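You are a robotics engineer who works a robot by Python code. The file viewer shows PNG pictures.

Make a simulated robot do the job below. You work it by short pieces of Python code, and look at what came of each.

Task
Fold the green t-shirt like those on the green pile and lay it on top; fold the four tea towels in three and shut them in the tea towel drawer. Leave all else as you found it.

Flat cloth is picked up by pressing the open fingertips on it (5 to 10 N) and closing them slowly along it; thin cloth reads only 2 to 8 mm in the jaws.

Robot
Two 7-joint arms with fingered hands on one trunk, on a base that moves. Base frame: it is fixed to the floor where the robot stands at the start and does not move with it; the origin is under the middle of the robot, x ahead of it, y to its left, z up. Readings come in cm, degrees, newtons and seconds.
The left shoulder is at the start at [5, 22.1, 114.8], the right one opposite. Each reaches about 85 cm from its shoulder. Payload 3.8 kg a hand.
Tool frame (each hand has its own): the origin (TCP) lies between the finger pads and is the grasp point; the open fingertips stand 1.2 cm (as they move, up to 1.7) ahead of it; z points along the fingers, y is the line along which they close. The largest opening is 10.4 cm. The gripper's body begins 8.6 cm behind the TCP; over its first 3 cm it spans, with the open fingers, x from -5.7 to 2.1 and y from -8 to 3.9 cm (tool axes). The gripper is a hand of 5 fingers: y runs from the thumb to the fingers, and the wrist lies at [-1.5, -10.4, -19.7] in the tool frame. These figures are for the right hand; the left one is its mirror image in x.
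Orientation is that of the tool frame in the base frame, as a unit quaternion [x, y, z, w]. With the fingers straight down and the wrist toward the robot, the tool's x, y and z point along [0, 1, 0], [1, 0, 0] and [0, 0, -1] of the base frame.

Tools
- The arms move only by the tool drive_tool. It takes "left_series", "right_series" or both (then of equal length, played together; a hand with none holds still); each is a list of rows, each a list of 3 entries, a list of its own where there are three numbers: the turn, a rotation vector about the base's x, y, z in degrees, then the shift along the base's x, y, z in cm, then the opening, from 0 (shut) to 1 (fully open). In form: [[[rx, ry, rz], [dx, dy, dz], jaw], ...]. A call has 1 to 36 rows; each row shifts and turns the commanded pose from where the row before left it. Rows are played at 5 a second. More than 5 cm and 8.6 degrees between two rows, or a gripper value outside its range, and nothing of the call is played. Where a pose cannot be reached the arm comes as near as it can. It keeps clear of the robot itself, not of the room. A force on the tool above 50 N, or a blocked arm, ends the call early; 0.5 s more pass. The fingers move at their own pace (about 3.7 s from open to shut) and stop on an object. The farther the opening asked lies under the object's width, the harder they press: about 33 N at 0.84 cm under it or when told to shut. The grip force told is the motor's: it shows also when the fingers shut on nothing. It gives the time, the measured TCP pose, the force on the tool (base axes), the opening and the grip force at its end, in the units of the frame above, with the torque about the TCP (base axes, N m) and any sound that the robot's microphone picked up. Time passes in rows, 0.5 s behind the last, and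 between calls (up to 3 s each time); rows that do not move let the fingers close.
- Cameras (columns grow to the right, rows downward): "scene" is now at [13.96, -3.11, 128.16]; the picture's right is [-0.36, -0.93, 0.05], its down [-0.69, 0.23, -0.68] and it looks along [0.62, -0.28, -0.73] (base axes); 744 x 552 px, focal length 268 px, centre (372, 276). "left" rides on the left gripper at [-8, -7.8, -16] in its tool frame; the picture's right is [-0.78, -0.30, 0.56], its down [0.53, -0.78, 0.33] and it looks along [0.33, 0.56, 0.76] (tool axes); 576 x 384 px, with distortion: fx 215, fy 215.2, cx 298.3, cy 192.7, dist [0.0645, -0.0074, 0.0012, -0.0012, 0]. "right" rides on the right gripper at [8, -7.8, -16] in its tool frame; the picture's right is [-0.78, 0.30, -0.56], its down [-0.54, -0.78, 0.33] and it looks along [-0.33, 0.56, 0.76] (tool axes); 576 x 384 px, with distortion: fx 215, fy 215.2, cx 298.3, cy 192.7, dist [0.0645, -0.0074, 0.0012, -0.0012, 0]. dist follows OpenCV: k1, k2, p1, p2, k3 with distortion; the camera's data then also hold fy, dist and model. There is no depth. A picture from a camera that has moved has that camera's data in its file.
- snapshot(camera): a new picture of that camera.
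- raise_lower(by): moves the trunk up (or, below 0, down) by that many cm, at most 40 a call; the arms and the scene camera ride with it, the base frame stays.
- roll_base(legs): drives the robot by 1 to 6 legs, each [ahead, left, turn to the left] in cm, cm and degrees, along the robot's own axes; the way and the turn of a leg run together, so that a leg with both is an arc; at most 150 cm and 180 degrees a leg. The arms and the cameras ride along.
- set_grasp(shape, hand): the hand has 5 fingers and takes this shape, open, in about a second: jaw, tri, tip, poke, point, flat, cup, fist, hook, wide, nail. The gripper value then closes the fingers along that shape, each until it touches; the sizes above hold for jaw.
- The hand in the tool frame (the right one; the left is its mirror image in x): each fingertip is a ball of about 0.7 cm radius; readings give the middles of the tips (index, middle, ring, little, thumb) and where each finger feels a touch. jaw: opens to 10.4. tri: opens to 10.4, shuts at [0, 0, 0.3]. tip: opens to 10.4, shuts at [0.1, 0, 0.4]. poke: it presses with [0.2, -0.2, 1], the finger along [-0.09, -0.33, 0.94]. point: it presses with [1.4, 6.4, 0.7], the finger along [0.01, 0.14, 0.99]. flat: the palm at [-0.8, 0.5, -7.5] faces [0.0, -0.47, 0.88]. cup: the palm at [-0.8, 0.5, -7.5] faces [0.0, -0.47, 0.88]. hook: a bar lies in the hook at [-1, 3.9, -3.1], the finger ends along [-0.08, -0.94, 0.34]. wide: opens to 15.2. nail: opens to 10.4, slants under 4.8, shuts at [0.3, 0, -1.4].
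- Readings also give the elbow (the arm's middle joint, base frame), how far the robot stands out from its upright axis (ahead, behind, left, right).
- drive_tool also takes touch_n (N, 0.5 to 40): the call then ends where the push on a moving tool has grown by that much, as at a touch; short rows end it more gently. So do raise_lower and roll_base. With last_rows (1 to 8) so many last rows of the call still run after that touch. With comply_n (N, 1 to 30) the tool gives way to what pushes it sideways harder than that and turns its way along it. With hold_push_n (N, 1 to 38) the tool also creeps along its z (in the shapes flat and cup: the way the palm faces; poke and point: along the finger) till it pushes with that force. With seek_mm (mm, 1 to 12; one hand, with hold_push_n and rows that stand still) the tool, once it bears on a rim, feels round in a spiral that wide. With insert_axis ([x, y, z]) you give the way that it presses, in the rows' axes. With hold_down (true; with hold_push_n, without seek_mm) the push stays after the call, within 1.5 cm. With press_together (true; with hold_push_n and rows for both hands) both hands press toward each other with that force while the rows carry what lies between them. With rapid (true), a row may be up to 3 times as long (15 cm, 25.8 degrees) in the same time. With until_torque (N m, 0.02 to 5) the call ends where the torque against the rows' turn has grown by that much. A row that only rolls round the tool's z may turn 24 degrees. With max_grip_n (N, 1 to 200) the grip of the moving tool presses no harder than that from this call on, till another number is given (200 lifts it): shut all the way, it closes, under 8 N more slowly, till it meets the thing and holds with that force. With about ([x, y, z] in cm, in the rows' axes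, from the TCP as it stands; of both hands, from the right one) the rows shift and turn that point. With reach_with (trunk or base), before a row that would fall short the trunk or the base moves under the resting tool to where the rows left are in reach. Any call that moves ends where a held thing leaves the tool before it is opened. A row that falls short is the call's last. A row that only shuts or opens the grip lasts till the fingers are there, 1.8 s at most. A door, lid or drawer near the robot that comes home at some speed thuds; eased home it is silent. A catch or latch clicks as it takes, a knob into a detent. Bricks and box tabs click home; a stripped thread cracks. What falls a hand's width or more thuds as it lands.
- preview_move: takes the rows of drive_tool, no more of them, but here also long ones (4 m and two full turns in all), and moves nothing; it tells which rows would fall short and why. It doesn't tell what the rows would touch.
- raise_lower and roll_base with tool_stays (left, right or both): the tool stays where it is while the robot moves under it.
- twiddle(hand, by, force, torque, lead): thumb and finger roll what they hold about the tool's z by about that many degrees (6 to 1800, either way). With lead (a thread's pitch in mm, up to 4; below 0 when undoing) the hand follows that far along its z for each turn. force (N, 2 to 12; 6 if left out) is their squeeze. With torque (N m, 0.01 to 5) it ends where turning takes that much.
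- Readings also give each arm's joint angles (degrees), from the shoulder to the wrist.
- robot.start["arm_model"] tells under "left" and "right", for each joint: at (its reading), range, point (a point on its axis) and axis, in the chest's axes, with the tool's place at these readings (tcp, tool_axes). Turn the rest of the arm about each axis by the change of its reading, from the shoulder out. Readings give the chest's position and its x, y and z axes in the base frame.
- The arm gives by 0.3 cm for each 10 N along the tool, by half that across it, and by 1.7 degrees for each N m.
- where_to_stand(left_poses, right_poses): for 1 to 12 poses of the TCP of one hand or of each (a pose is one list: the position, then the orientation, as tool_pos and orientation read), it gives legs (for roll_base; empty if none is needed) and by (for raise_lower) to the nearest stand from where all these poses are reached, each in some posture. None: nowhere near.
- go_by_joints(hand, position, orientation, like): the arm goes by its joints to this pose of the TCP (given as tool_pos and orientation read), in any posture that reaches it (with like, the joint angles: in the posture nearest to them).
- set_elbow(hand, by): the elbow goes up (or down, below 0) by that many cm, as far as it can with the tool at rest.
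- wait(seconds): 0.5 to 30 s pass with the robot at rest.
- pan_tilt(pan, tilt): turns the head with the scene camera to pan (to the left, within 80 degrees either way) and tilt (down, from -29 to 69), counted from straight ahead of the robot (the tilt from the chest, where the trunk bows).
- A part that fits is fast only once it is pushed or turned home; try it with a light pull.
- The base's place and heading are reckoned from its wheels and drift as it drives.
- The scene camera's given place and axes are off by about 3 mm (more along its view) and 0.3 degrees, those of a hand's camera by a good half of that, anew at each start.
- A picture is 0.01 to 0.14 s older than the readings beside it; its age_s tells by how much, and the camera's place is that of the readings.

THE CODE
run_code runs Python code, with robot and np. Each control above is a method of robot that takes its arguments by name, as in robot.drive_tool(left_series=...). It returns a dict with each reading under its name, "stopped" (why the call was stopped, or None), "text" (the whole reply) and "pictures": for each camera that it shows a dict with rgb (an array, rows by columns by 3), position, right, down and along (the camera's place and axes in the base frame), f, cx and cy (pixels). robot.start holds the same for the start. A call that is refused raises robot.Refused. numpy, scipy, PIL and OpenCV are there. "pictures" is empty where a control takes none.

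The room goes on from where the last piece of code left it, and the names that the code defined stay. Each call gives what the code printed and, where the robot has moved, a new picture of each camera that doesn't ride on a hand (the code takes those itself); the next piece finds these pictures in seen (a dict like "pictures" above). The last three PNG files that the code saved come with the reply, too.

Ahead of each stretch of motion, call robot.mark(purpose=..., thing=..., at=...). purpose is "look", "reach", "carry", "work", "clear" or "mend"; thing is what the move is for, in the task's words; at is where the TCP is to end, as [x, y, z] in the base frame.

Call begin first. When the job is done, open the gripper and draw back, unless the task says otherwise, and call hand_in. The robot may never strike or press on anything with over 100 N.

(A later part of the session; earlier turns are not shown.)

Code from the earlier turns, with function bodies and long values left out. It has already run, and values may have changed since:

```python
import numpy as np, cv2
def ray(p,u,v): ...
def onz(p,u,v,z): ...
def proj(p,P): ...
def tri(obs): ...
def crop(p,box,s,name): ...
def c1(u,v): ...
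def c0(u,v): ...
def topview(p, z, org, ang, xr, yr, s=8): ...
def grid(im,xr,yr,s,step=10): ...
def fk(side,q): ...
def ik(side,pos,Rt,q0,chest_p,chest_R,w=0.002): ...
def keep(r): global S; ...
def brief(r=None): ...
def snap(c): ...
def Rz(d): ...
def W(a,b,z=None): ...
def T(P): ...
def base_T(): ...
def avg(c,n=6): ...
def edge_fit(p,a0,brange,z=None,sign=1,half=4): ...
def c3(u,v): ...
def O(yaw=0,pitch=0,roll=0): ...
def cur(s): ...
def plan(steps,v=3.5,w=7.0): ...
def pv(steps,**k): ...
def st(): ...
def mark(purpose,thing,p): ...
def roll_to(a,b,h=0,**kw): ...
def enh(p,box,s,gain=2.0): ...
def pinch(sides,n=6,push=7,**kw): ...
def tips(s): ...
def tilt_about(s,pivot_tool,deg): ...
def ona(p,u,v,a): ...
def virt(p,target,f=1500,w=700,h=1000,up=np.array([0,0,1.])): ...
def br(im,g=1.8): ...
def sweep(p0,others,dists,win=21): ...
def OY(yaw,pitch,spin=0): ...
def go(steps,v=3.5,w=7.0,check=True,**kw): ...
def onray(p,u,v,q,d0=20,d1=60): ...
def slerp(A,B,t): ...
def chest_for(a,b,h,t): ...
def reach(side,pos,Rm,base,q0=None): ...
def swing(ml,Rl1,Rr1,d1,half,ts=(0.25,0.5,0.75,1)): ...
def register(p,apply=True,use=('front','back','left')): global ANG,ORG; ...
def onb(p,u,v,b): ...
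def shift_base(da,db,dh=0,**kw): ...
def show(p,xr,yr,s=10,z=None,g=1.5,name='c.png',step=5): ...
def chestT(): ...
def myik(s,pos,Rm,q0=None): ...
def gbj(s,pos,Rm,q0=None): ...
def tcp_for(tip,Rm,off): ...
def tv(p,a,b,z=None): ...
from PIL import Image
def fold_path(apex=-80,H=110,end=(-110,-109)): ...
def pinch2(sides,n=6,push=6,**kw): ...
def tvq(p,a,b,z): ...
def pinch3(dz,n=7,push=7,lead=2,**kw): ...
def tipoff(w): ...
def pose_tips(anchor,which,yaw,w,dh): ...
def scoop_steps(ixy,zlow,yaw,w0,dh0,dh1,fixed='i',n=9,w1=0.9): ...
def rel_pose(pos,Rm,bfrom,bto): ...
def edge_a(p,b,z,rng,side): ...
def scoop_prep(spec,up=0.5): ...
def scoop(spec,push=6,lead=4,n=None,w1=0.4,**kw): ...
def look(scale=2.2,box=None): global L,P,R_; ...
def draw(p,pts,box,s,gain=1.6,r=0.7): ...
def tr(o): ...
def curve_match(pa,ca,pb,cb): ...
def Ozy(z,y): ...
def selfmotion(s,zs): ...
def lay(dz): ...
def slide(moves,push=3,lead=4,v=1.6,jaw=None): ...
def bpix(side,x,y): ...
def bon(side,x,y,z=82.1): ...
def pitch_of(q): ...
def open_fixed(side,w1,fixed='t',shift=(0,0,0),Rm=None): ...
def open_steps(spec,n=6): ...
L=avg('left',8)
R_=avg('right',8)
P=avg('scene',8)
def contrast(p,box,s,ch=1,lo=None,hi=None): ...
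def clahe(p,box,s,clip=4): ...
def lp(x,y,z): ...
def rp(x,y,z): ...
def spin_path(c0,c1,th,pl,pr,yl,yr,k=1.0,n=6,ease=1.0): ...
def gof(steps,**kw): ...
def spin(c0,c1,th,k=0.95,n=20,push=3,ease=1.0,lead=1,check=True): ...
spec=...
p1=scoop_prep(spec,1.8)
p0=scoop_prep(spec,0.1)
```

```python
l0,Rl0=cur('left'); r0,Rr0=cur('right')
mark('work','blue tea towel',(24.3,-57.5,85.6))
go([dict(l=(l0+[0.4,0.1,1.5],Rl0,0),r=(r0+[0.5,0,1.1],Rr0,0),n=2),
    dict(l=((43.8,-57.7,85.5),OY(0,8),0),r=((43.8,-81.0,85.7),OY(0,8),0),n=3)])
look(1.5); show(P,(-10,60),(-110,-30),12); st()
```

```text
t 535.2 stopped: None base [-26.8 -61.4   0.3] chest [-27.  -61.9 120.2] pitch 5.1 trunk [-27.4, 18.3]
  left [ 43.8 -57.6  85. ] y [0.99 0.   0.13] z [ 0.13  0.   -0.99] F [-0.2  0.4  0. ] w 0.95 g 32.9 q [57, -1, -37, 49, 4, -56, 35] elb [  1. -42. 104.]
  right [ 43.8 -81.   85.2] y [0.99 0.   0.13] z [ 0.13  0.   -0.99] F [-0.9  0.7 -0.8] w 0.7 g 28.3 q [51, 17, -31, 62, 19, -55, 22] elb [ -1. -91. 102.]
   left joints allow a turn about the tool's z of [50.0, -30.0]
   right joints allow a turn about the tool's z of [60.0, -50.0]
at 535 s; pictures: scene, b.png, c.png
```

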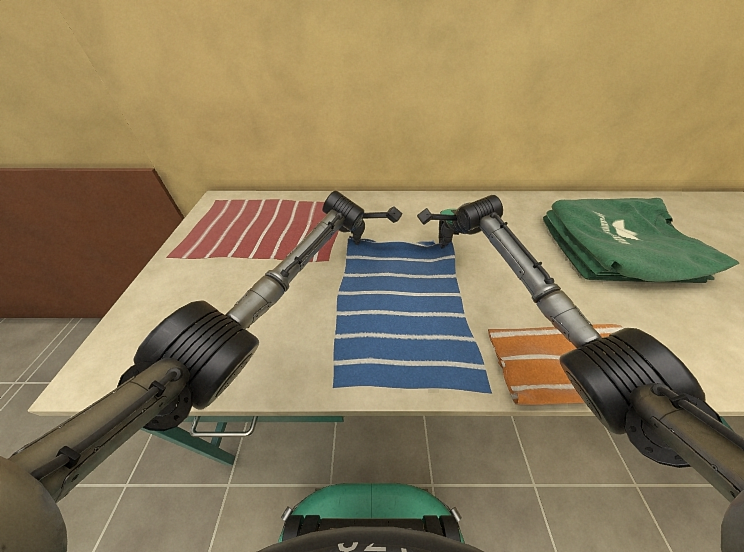

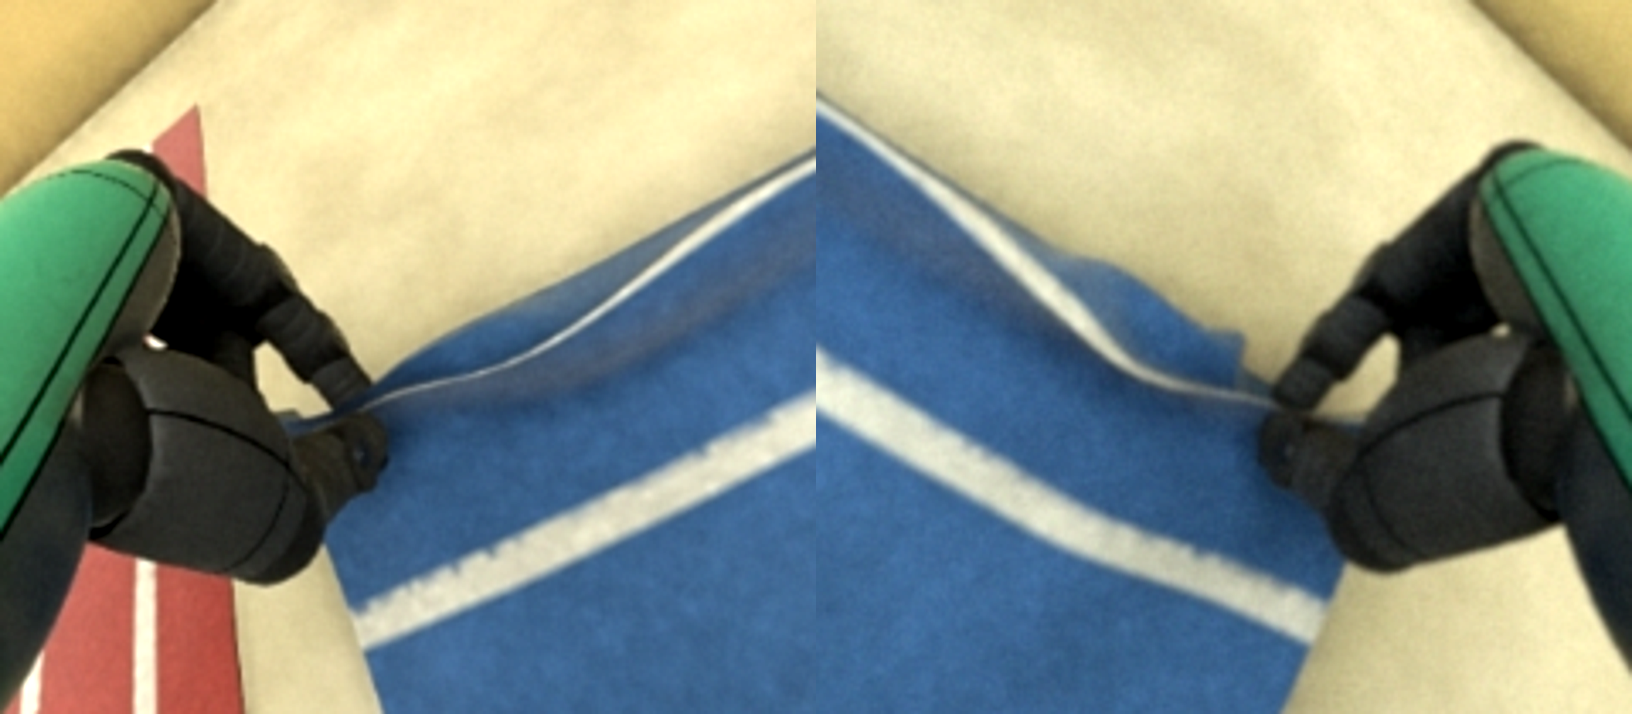

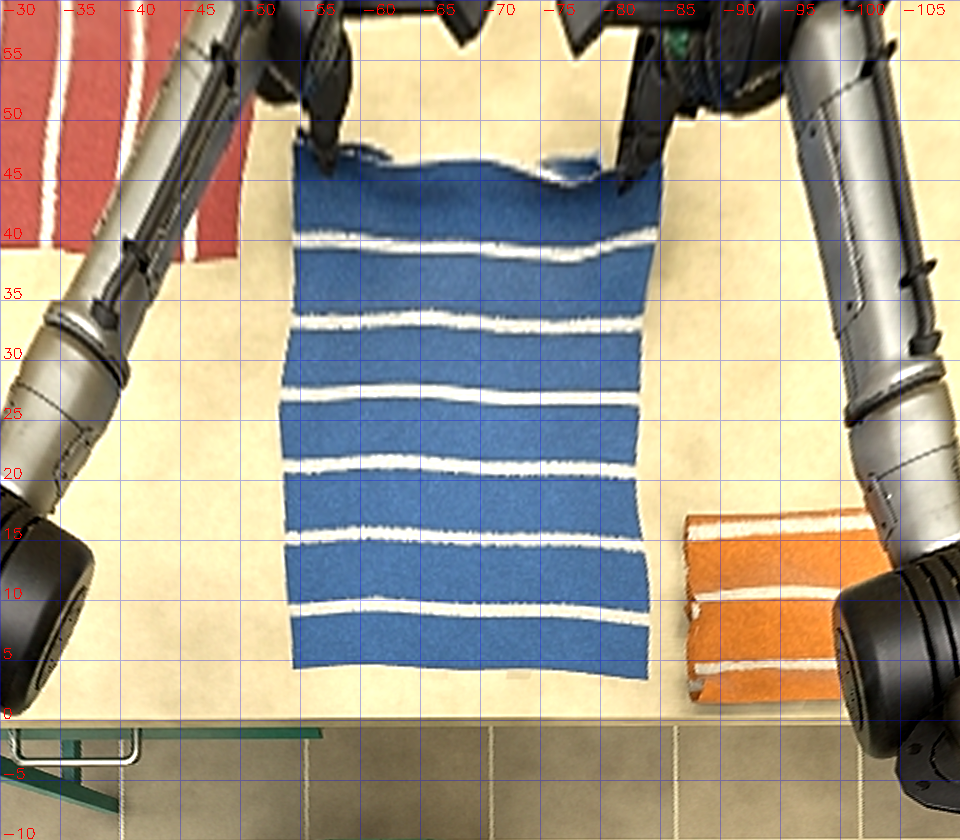

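```python
go([dict(l=((36.8,-57.3,91.0),OY(0,12),0),r=((36.8,-80.7,91.0),OY(0,12),0),n=4),
    dict(l=((29.0,-57.0,89.8),OY(0,22),0),r=((29.0,-80.4,89.8),OY(0,22),0),n=4),
    dict(l=((24.4,-56.9,85.8),OY(0,30),0),r=((24.1,-80.3,86.0),OY(0,30),0),n=4)])
mark('clear','blue tea towel',(24,-57,87))
go(open_steps({'left':(5.5,'t',(-3.5,0,0.2),OY(0,18)),'right':(5.5,'t',(-3.5,0,0.2),OY(0,18))},n=8))
st(); print(tips('left')[[0,4]].round(1),tips('right')[[0,4]].round(1)); look(1.5)
show(P,(-10,60),(-110,-30),12);
```

```text
t 541.1 stopped: None base [-26.8 -61.4   0.3] chest [-27.1 -61.9 120.2] pitch 5.1 trunk [-27.4, 18.3]
  left [ 23.8 -56.9  87.2] y [0.95 0.   0.32] z [ 0.32 -0.   -0.95] F [ 0.2 -0.1 -0.2] w 5.24 g 0.0 q [22, 21, -44, 115, -14, -74, 51] elb [-13. -31.  94.]
  right [ 23.2 -80.2  87.1] y [ 0.95 -0.    0.31] z [ 0.31 -0.   -0.95] F [-0.8  0.5 -0.7] w 5.24 g 0.0 q [8, 37, -24, 123, 1, -63, 43] elb [ -19. -101.   96.]
   left joints allow a turn about the tool's z of [240.0, -70.0]
   right joints allow a turn about the tool's z of [100.0, -240.0]
[[ 27.1 -56.8  87.9]
 [ 20.6 -56.9  85.8]] [[ 26.6 -80.2  87.8]
 [ 20.  -80.2  85.7]]
at 541 s; pictures: scene, b.png, c.png
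```

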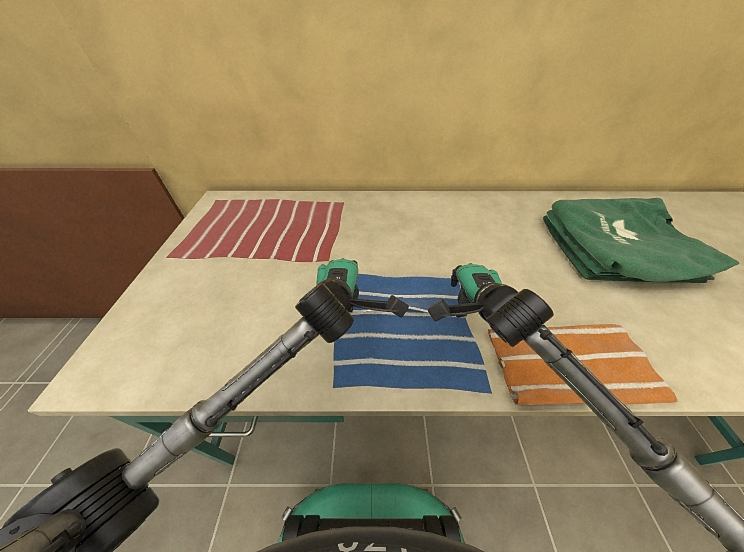

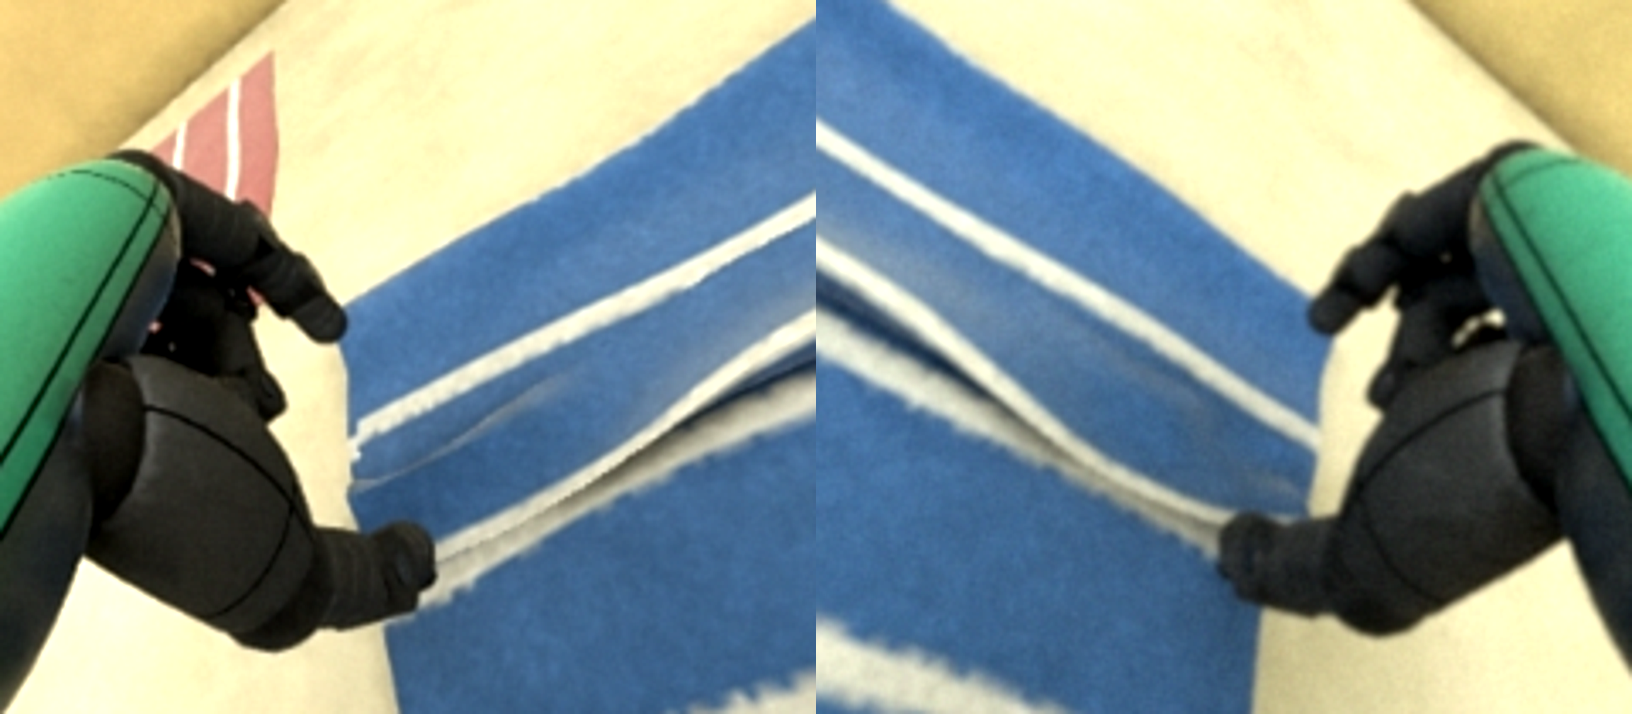

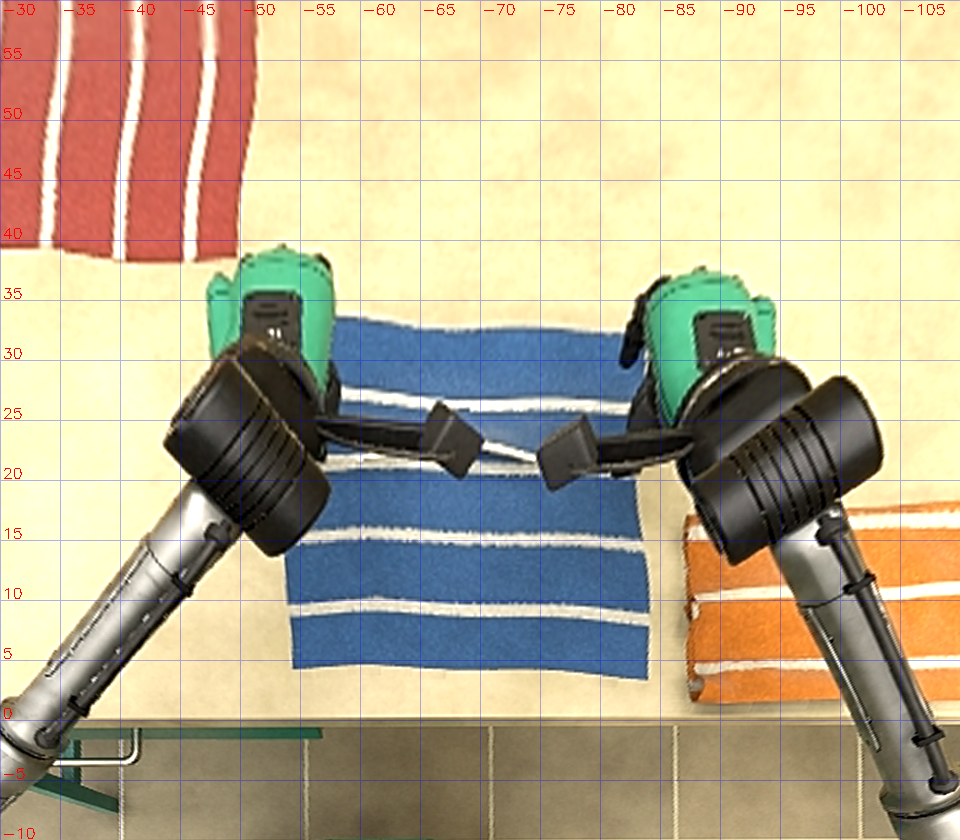

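```python
fl=bon('l',395,278,82.8); fr=bon('r',1262,268,82.8); print(fl,fr,bon('l',345,305,82.8),bon('r',1335,345,82.8),bon('l',352,490,83))
spec={'left':dict(xy=(fl[0]-5.6,-57.2),yaw=-2,w=5.7,dh0=0.5,dh1=0.45,fixed='t'),'right':dict(xy=(fr[0]-5.6,-80.3),yaw=-2,w=5.7,dh0=0.5,dh1=0.45,fixed='t')}
mark('reach','blue tea towel',(29.5,-57.2,83.2))
p1=scoop_prep(spec,2.2); p0=scoop_prep(spec,0.1)
gof([dict(**p1,n=4),dict(**p0,n=2)])
print(tips('left')[[0,4]].round(1),tips('right')[[0,4]].round(1))
look(1.5)
```

```text
[ 33.3 -57.1  82.8] [ 32.9 -79.8  82.8] [ 33.6 -54.6  82.8] [ 31.4 -83.7  82.8] [ 25.1 -53.8  83. ]
[[ 34.9 -57.5  82.9]
 [ 27.9 -57.2  83.3]] [[ 34.5 -80.5  83.1]
 [ 27.3 -80.5  83.6]]
at 543 s; pictures: scene, b.png
```

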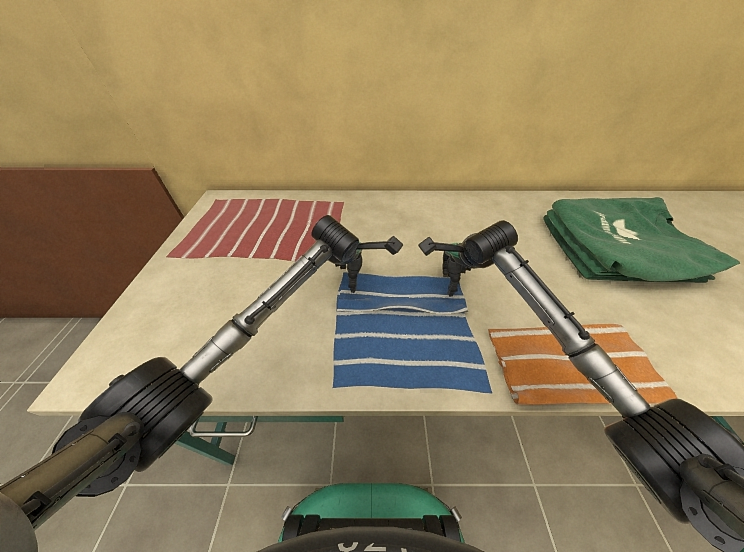

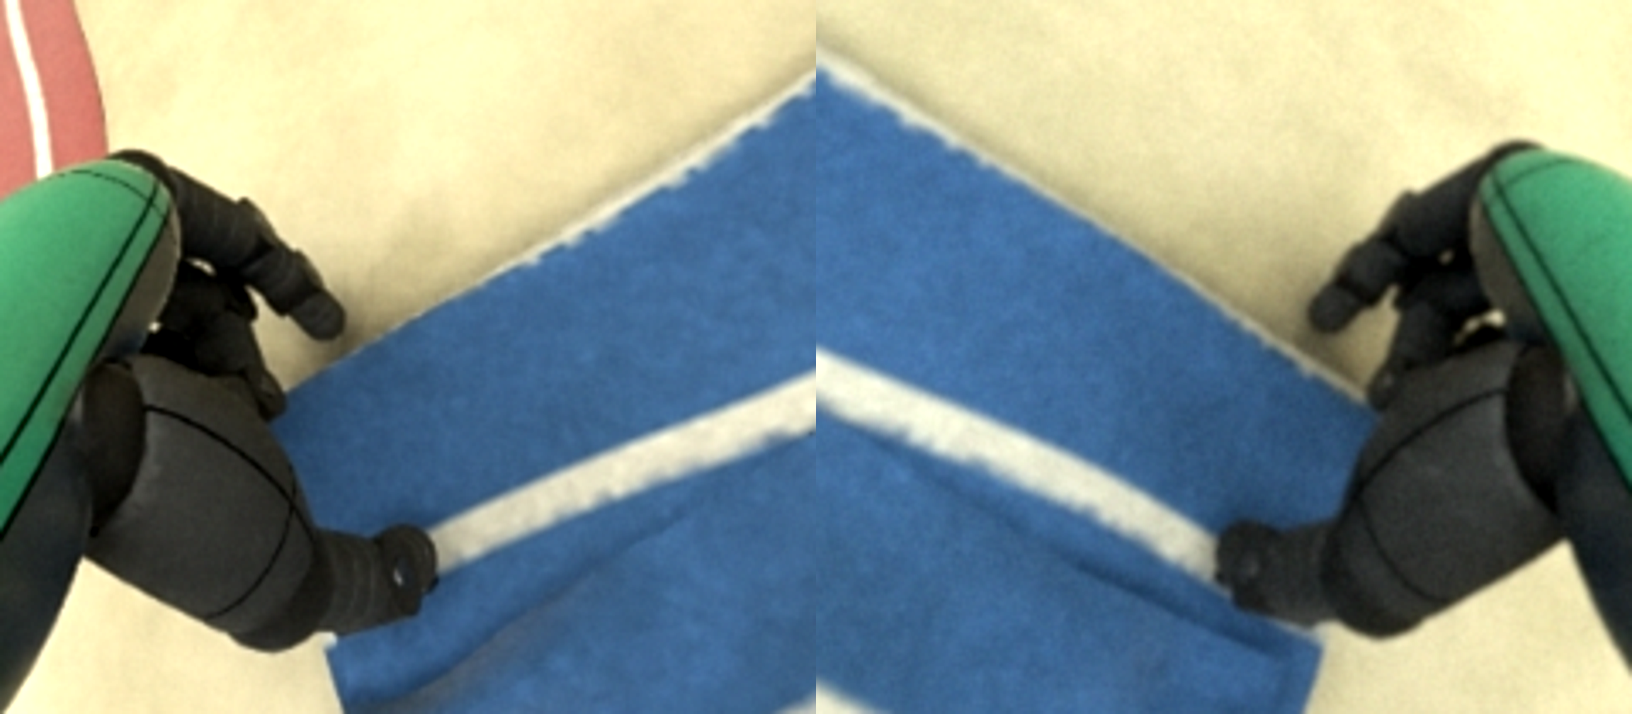

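```python
scoop(spec,push=6,n=13,lead=3)
st(); print(tips('left')[[0,4]].round(1),tips('right')[[0,4]].round(1))
look(1.5); show(P,(-10,60),(-110,-30),12);
```

```text
t 547.0 stopped: None base [-26.8 -61.4   0.3] chest [-27.1 -61.8 120.2] pitch 5.1 trunk [-27.4, 18.3]
  left [ 28.7 -57.2  82.8] y [ 0.99 -0.04 -0.14] z [-0.14  0.01 -0.99] F [ 0.8 -0.8  5.6] w 1.01 g 33.4 q [42, 12, -42, 85, 15, -82, 37] elb [ -4. -36.  98.]
  right [ 28.3 -80.2  83.3] y [ 0.99 -0.03 -0.14] z [-0.14  0.01 -0.99] F [-3.7  1.  19. ] w 0.56 g 27.5 q [33, 27, -29, 94, 22, -81, 30] elb [ -8. -96.  97.]
   left_mean force [1.28, -0.77, 6.28]
   left_touch [[-0.52, 0.85, 1.02], None, None, None, None]
   right_mean force [1.45, 1.73, 6.05]
   right_touch [[0.48, 0.66, 1.06], None, None, None, None]
   left joints allow a turn about the tool's z of [100.0, -80.0]
   right joints allow a turn about the tool's z of [110.0, -110.0]
[[ 29.5 -57.5  82.5]
 [ 28.2 -57.1  82.9]] [[ 28.9 -80.   83. ]
 [ 27.9 -80.5  83.3]]
at 548 s; pictures: scene, b.png, c.png
```

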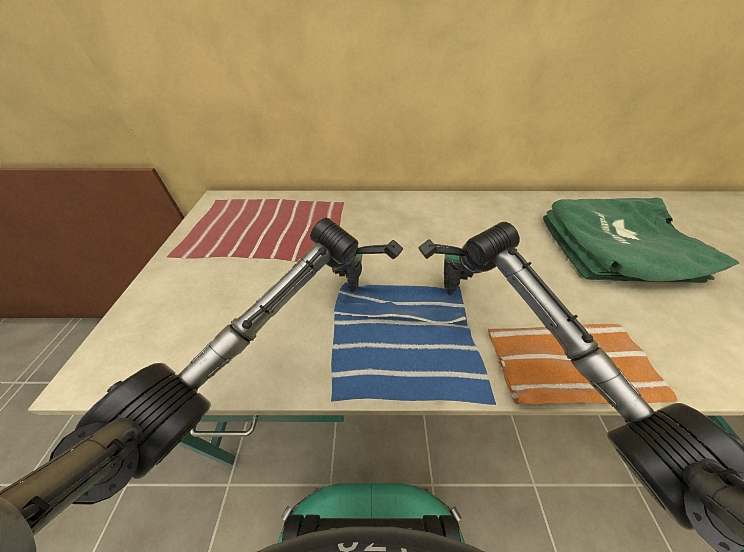

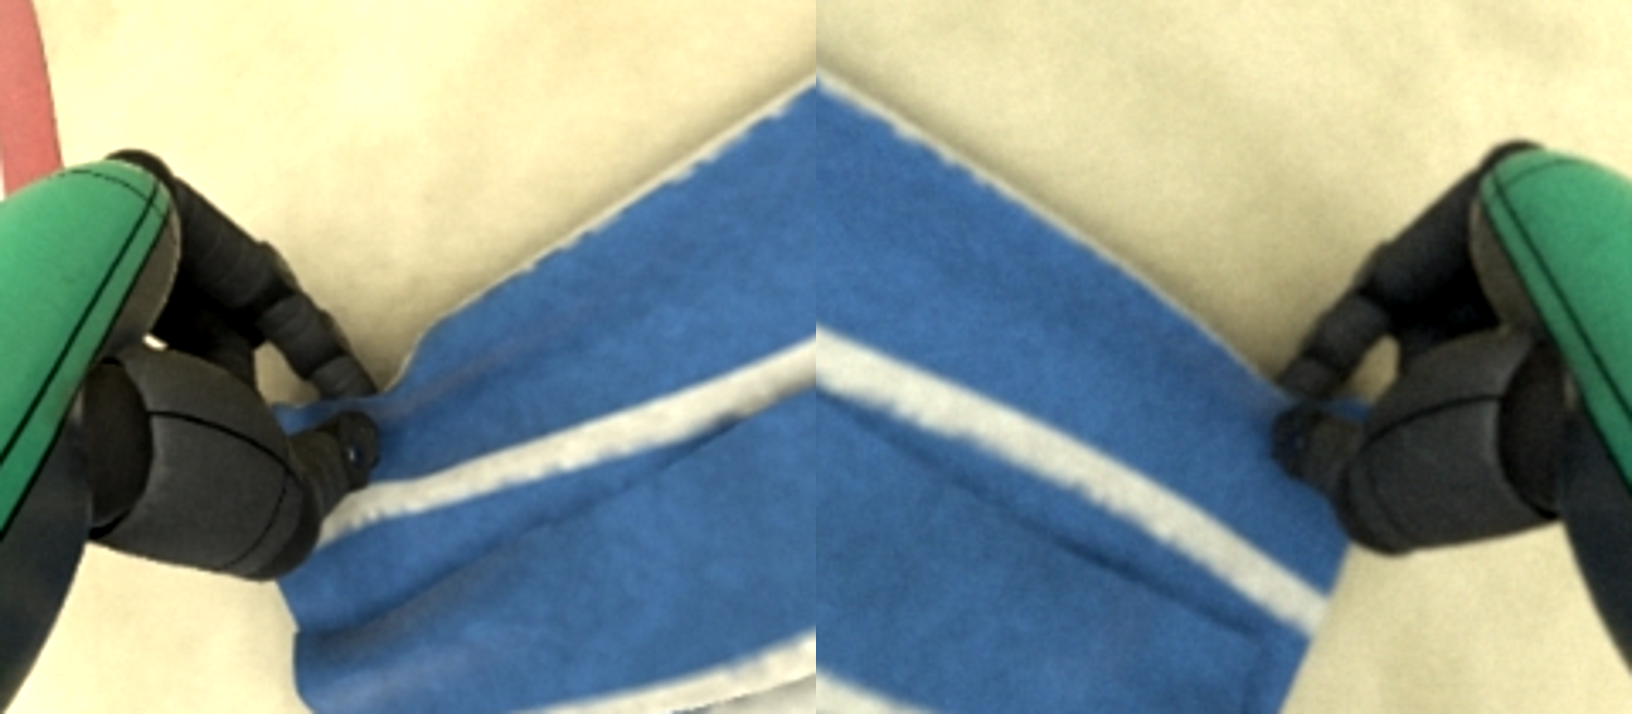

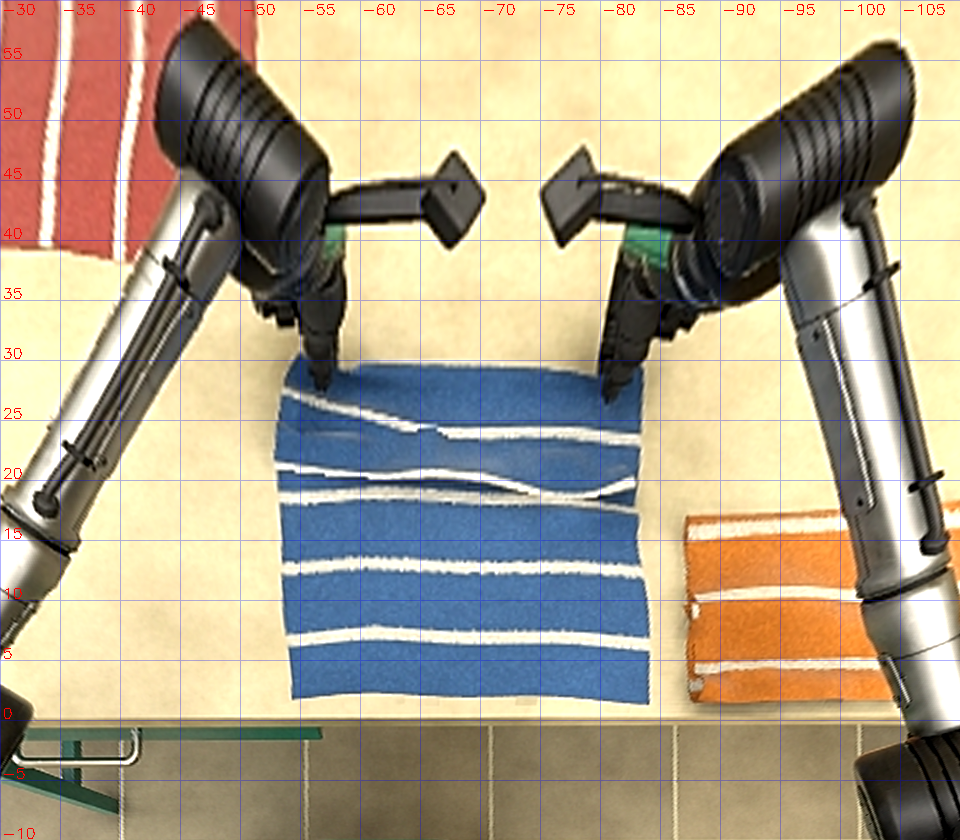

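```python
mark('work','blue tea towel',(19,-57,96))
l0,Rl0=cur('left'); r0,Rr0=cur('right')
go([dict(l=(l0+[0,0,2.0],Rl0,0),r=(r0+[0,0,1.6],Rr0,0),n=2),
    dict(l=((26.0,-57.0,90.3),OY(0,-2),0),r=((26.5,-80.2,90.7),OY(0,-2),0),n=3),
    dict(l=((19.5,-56.9,96.3),OY(0,8),0),r=((19.5,-80.3,97.0),OY(0,8),0),n=4)])
st(); look(1.5)
Image.fromarray(enh(P,(300,200,520,420),5,1.5)).save('a.png')
Image.fromarray(np.concatenate([enh(L,(200,60,576,384),2.1,1.5),enh(R_,(0,60,376,384),2.1,1.5)],1)).save('b.png')
```

```text
t 549.8 stopped: None base [-26.8 -61.4   0.3] chest [-27.1 -61.8 120.2] pitch 5.1 trunk [-27.4, 18.3]
  left [ 19.4 -56.9  96. ] y [0.99 0.01 0.14] z [ 0.14 -0.   -0.99] F [-0.1 -2.9 -0.3] w 0.95 g 33.1 q [35, 21, -44, 125, 4, -100, 48] elb [ -8. -31.  97.]
  right [ 19.4 -80.4  96.6] y [0.99 0.   0.14] z [ 0.14  0.   -0.99] F [-0.6  2.6 -1.2] w 0.43 g 28.5 q [20, 39, -19, 134, 20, -90, 38] elb [ -14. -101.   98.]
   left joints allow a turn about the tool's z of [240.0, -40.0]
   right joints allow a turn about the tool's z of [40.0, -230.0]
at 551 s; pictures: scene, a.png, b.png
```

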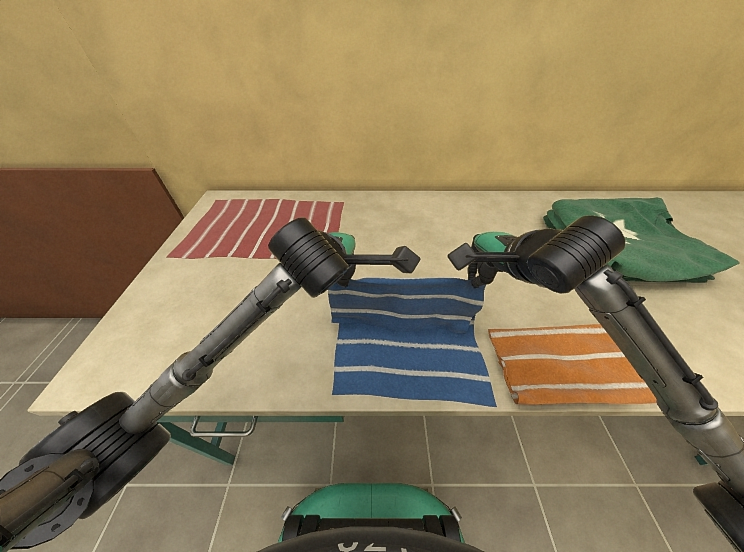

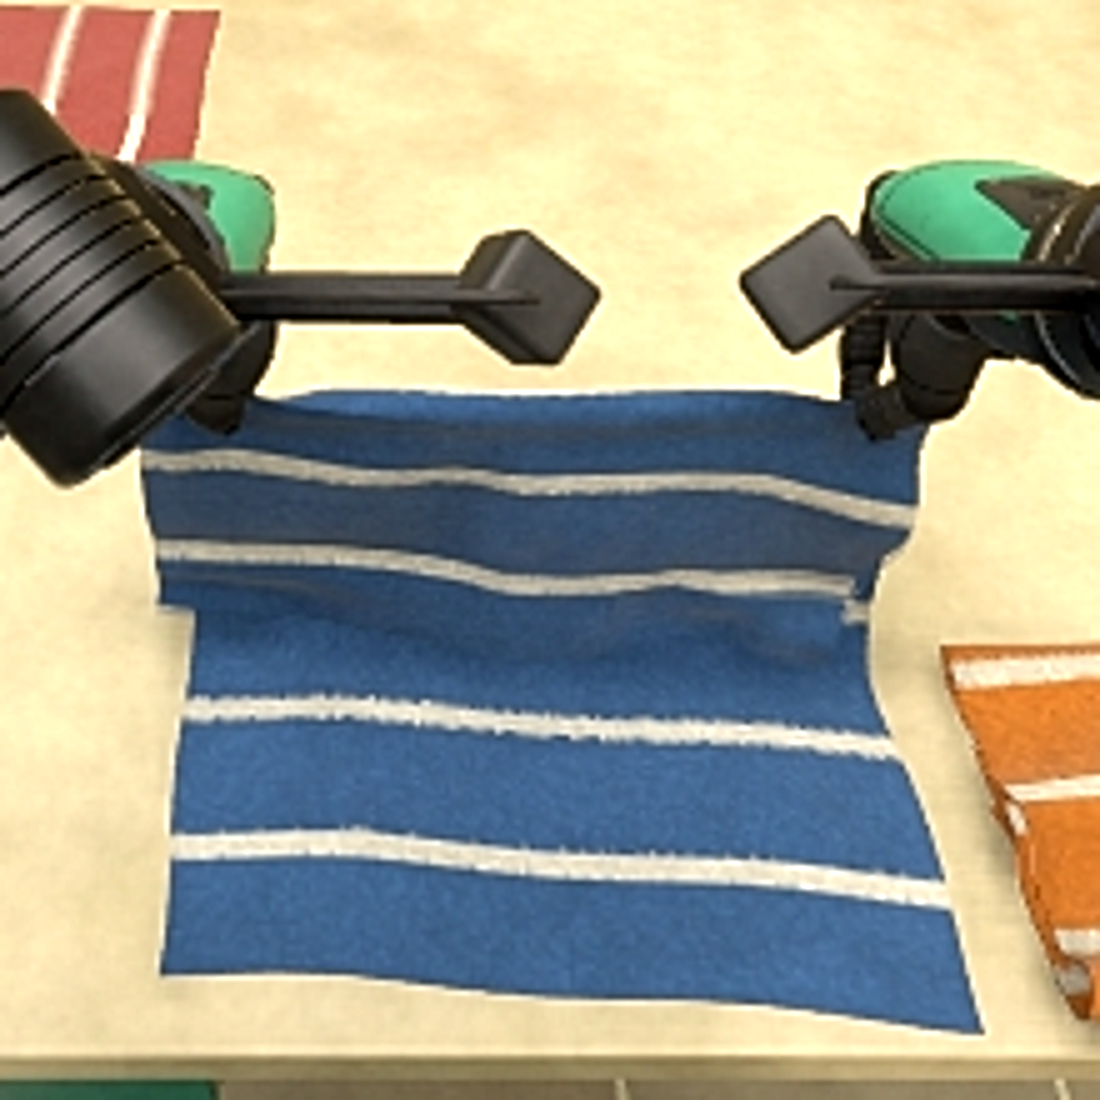

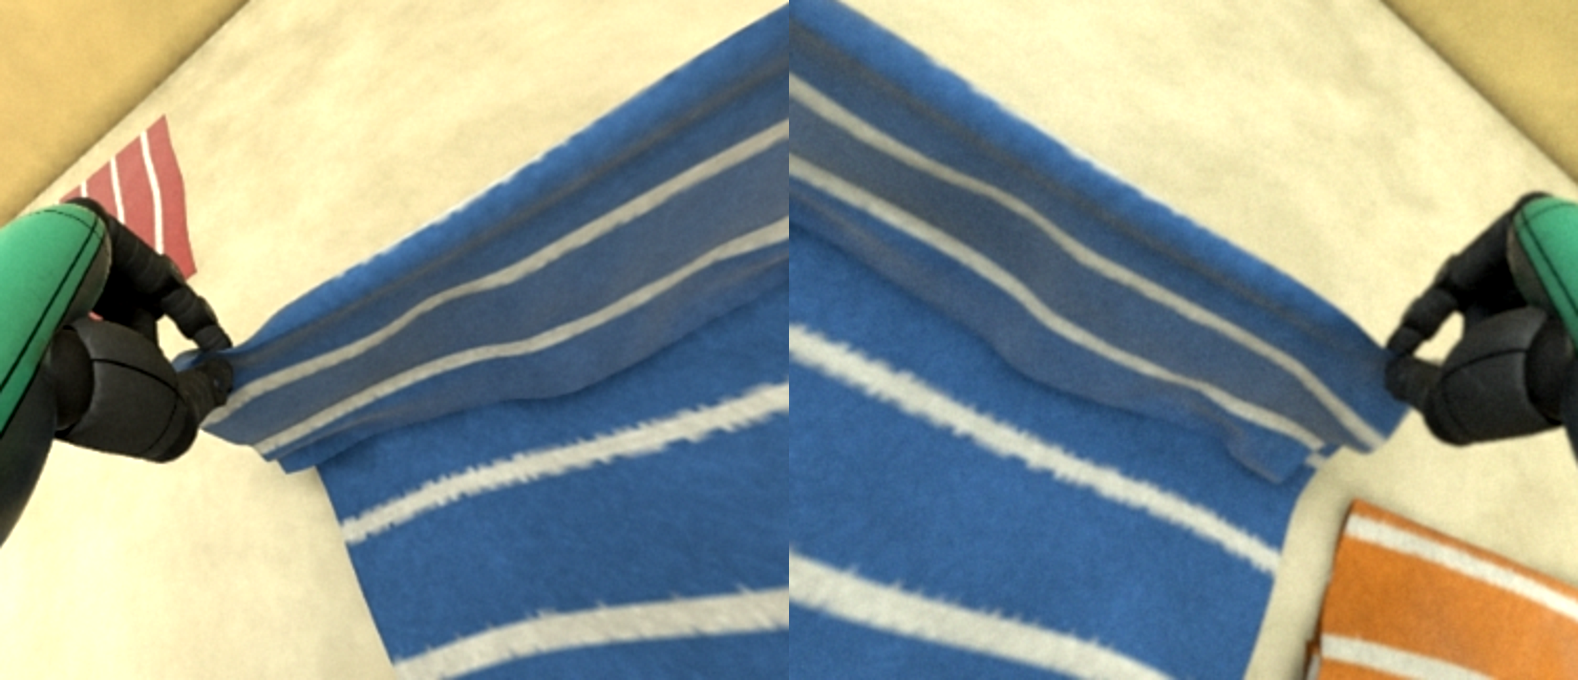

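```python
print([T(onz(P,u/5+300,v/5+200,82.0)).round(1) for u,v in[(161,973),(985,1032),(250,972),(890,1020)]])
steps=[dict(l=((12.5,-57.0,94.5),OY(0,14),0),r=((11.5,-80.1,95.0),OY(0,14),0),n=3),
    dict(l=((7.2,-57.0,90.0),OY(0,20),0),r=((5.6,-80.1,90.4),OY(0,20),0),n=3),
    dict(l=((4.8,-57.0,85.2),OY(0,26),0),r=((2.8,-80.1,85.5),OY(0,26),0),n=4)]
pv(steps)
for base in [(-26.8,-61.4,0,5),(-26.8,-61.4,0,10),(-33,-61.4,0,5),(-33,-61.4,0,8)]:
    print(reach('left',(4.8,-57,85.2),OY(0,26),base),reach('right',(2.8,-80.1,85.5),OY(0,26),base))
```

```text
[array([  3.1, -54.4,  82. ]), array([  1.1, -84.2,  82. ]), array([  3.1, -57.7,  82. ]), array([  1.5, -80.9,  82. ])]
10 rows: right hand would fall short: row 2, 3, 4, 5, 6, 7, 8, 9 (row 2: joint 4 at its end (1 is at the shoulder); short by 1.3 cm and 1.0 degrees; the last pose is in reach with the trunk moved by 5.0 cm; with reach_with the robot looks for a place from which the rows are in reach)
left fingertips at the last pose, as now bent (base frame): [[66.2, -68.2, 85.3], [62.6, -66.9, 90.3], [62.4, -65.2, 90.8], [62.1, -63.9, 91.2], [65.0, -67.7, 85.0]]
right fingertips at the last pose, as now bent (base frame): [[61.8, -90.6, 85.6], [58.3, -91.3, 90.7], [57.7, -92.9, 91.3], [57.2, -94.1, 91.7], [60.8, -91.0, 85.2]]
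([-1, 35, -64, 136, -50, -78, 70], np.float64(0.0), [-25.0, -25.0, 94.0], [-13.0, -56.0, 98.0]) ([-13, 70, -53, 142, -52, -67, 99], np.float64(2.9), [-25.0, -110.0, 108.0], [-15.0, -81.0, 95.0])
([-3, 34, -63, 126, -51, -72, 77], np.float64(0.0), [-26.0, -25.0, 100.0], [-13.0, -55.0, 98.0]) ([-13, 68, -54, 137, -50, -64, 99], np.float64(0.0), [-26.0, -110.0, 112.0], [-15.0, -82.0, 99.0])
([3, 30, -56, 130, -41, -73, 65], np.float64(0.0), [-29.0, -27.0, 93.0], [-13.0, -56.0, 98.0]) ([-38, 18, -8, 142, -21, -38, 32], np.float64(0.3), [-46.0, -92.0, 98.0], [-15.0, -82.0, 98.0])
([2, 30, -56, 125, -42, -69, 69], np.float64(0.0), [-29.0, -27.0, 97.0], [-13.0, -56.0, 98.0]) ([-38, 13, -8, 136, -20, -33, 28], np.float64(0.0), [-47.0, -90.0, 100.0], [-15.0, -82.0, 99.0])
at 551 s; pictures: scene
```

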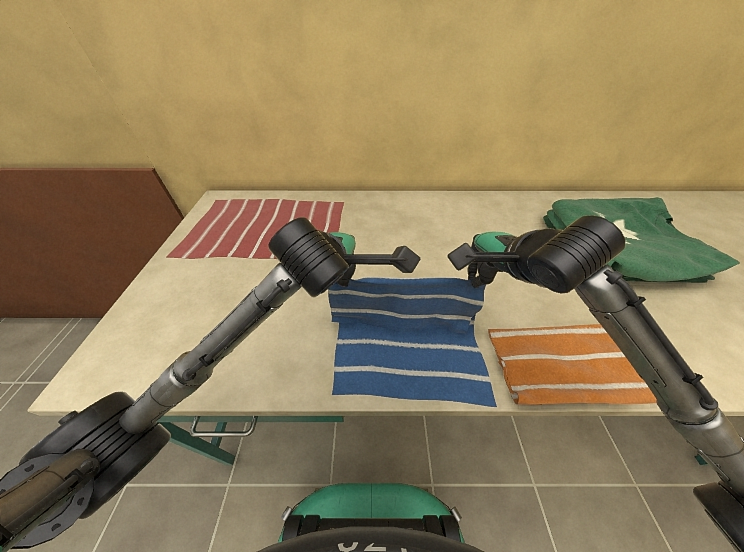

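```python
mark('work','blue tea towel',(5,-57,85.2))
go([dict(l=((19.4,-57.1,96.0),OY(0,10),0),r=((18.4,-80.1,96.8),OY(0,10),0),n=1)])
shift_base(-6.5,0)
steps=[dict(l=((7.6,-57.3,90.3),OY(0,19),0),r=((5.8,-80.4,90.7),OY(0,19),0),n=4),
    dict(l=((5.2,-57.4,85.2),OY(0,26),0),r=((3.1,-80.5,85.5),OY(0,26),0),n=4)]
go(steps)
st(); look(1.5)
show(P,(-10,40),(-110,-30),14);
```

```text
Traceback (most recent call last):
  File "code198", line 6, in <module>
    go(steps)
    ~~^^^^^^^
  File "code33", line 10, in go
    if 'every row is in reach' not in t: raise RuntimeError(t[:700])
                                         ^^^^^^^^^^^^^^^^^^^^^^^^^^^
RuntimeError: right hand would fall short: row 2, 3, 4, 5 (row 2: joint 4 at its end (1 is at the shoulder); short by 0.4 cm and 0.0 degrees; another posture of the arm reaches the last pose; with reach_with the robot looks for a place from which the rows are in reach)
left fingertips at the last pose, as now bent (base frame): [[66.4, -68.7, 85.4], [62.9, -67.3, 90.4], [62.6, -65.6, 90.9], [62.3, -64.4, 91.2], [65.2, -68.1, 85.0]]
right fingertips at the last pose, as now bent (base frame): [[61.9, -91.0, 85.6], [58.4, -91.7, 90.7], [57.9, -93.3, 91.3], [57.4, -94.5, 91.6], [61.0, -91.4, 85.1]]
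at 553 s; pictures: scene
```

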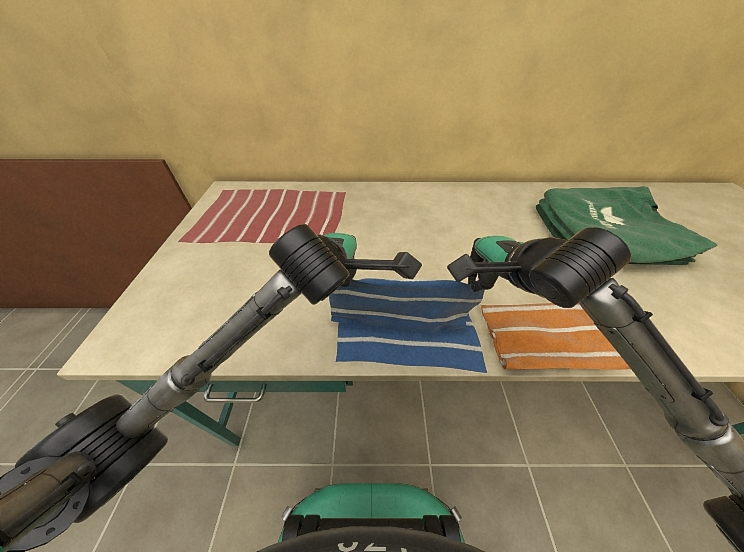

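```python
for p1_,p2_ in((15,24),(12,20),(10,16)):
    steps=[dict(l=((7.8,-57.3,89.6),OY(0,p1_),0),r=((6.2,-80.4,89.8),OY(0,p1_),0),n=4),
        dict(l=((5.2,-57.4,85.2),OY(0,p2_),0),r=((3.2,-80.5,85.5),OY(0,p2_),0),n=4)]
    if 'every row' in pv(steps): break
go(steps)
st(); look(1.5)
show(P,(-10,40),(-110,-30),14);
```

```text
8 rows: right hand would fall short: row 4, 5 (row 4: joint 4 at its end (1 is at the shoulder); short by 1.9 cm and 1.0 degrees; another posture of the arm reaches the last pose; with reach_with the robot looks for a place from which the rows are in reach)
left fingertips at the last pose, as now bent (base frame): [[66.4, -68.7, 85.4], [63.0, -67.4, 90.5], [62.8, -65.6, 91.0], [62.5, -64.4, 91.4], [65.2, -68.2, 85.1]]
right fingertips at the last pose, as now bent (base frame): [[62.0, -91.0, 85.5], [58.7, -91.7, 90.8], [58.2, -93.4, 91.4], [57.7, -94.5, 91.8], [61.1, -91.4, 85.1]]
8 rows: right hand would fall short: row 5, 6 (row 5: joint 4 at its end (1 is at the shoulder); short by 1.6 cm and 2.0 degrees; another posture of the arm reaches the last pose; with reach_with the robot looks for a place from which the rows are in reach)
left fingertips at the last pose, as now bent (base frame): [[66.4, -68.7, 85.3], [63.4, -67.4, 90.7], [63.2, -65.7, 91.2], [62.9, -64.4, 91.6], [65.2, -68.2, 85.1]]
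right fingertips at the last pose, as now bent (base frame): [[62.0, -91.0, 85.5], [59.1, -91.7, 91.0], [58.6, -93.4, 91.6], [58.1, -94.6, 92.0], [61.0, -91.4, 85.2]]
8 rows: right hand would fall short: row 6 (row 6: joint 4 at its end (1 is at the shoulder); short by 1.5 cm and 2.0 degrees; another posture of the arm reaches the last pose; with reach_with the robot looks for a place from which the rows are in reach)
left fingertips at the last pose, as now bent (base frame): [[66.4, -68.7, 85.3], [63.8, -67.4, 90.8], [63.6, -65.7, 91.4], [63.4, -64.5, 91.8], [65.2, -68.2, 85.1]]
right fingertips at the last pose, as now bent (base frame): [[62.0, -91.0, 85.5], [59.5, -91.8, 91.1], [59.0, -93.4, 91.8], [58.6, -94.6, 92.2], [61.0, -91.4, 85.2]]
Traceback (most recent call last):
  File "code199", line 5, in <module>
    go(steps)
    ~~^^^^^^^
  File "code33", line 10, in go
    if 'every row is in reach' not in t: raise RuntimeError(t[:700])
                                         ^^^^^^^^^^^^^^^^^^^^^^^^^^^
RuntimeError: right hand would fall short: row 6 (row 6: joint 4 at its end (1 is at the shoulder); short by 1.5 cm and 2.0 degrees; another posture of the arm reaches the last pose; with reach_with the robot looks for a place from which the rows are in reach)
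left fingertips at the last pose, as now bent (base frame): [[66.4, -68.7, 85.3], [63.8, -67.4, 90.8], [63.6, -65.7, 91.4], [63.4, -64.5, 91.8], [65.2, -68.2, 85.1]]
right fingertips at the last pose, as now bent (base frame): [[62.0, -91.0, 85.5], [59.5, -91.8, 91.1], [59.0, -93.4, 91.8], [58.6, -94.6, 92.2], [61.0, -91.4, 85.2]]
at 556 s; pictures: scene
```

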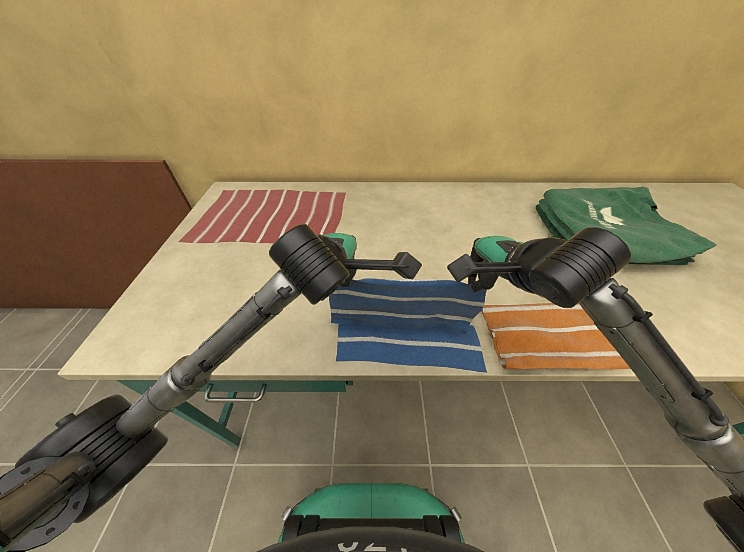

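```python
keep(robot.raise_lower(by=4,tool_stays='both'))
steps=[dict(l=((7.6,-57.3,90.2),OY(0,19),0),r=((5.9,-80.4,90.5),OY(0,19),0),n=4),
    dict(l=((5.2,-57.4,85.2),OY(0,26),0),r=((3.2,-80.5,85.5),OY(0,26),0),n=4)]
go(steps)
st(); look(1.5)
show(P,(-10,40),(-110,-30),14);
```

```text
t 559.4 stopped: None base [-32.8 -61.4   0.3] chest [-34.5 -61.8 124.2] pitch 3.2 trunk [-31.3, 14.3]
  left [  5.1 -57.4  85.2] y [ 0.9  -0.    0.44] z [ 0.44 -0.   -0.9 ] F [ 0.  -1.1 -0.2] w 0.92 g 32.9 q [10, 34, -63, 123, -39, -72, 75] elb [-26. -26.  99.]
  right [  3.2 -80.5  85.6] y [0.9  0.   0.44] z [ 0.44  0.   -0.9 ] F [-0.4  2.3 -0.4] w 0.43 g 28.2 q [-30, 40, -19, 134, -34, -44, 64] elb [ -41. -102.  103.]
   left joints allow a turn about the tool's z of [320.0, -80.0]
   right joints allow a turn about the tool's z of [60.0, -60.0]
at 560 s; pictures: scene, b.png, c.png
```

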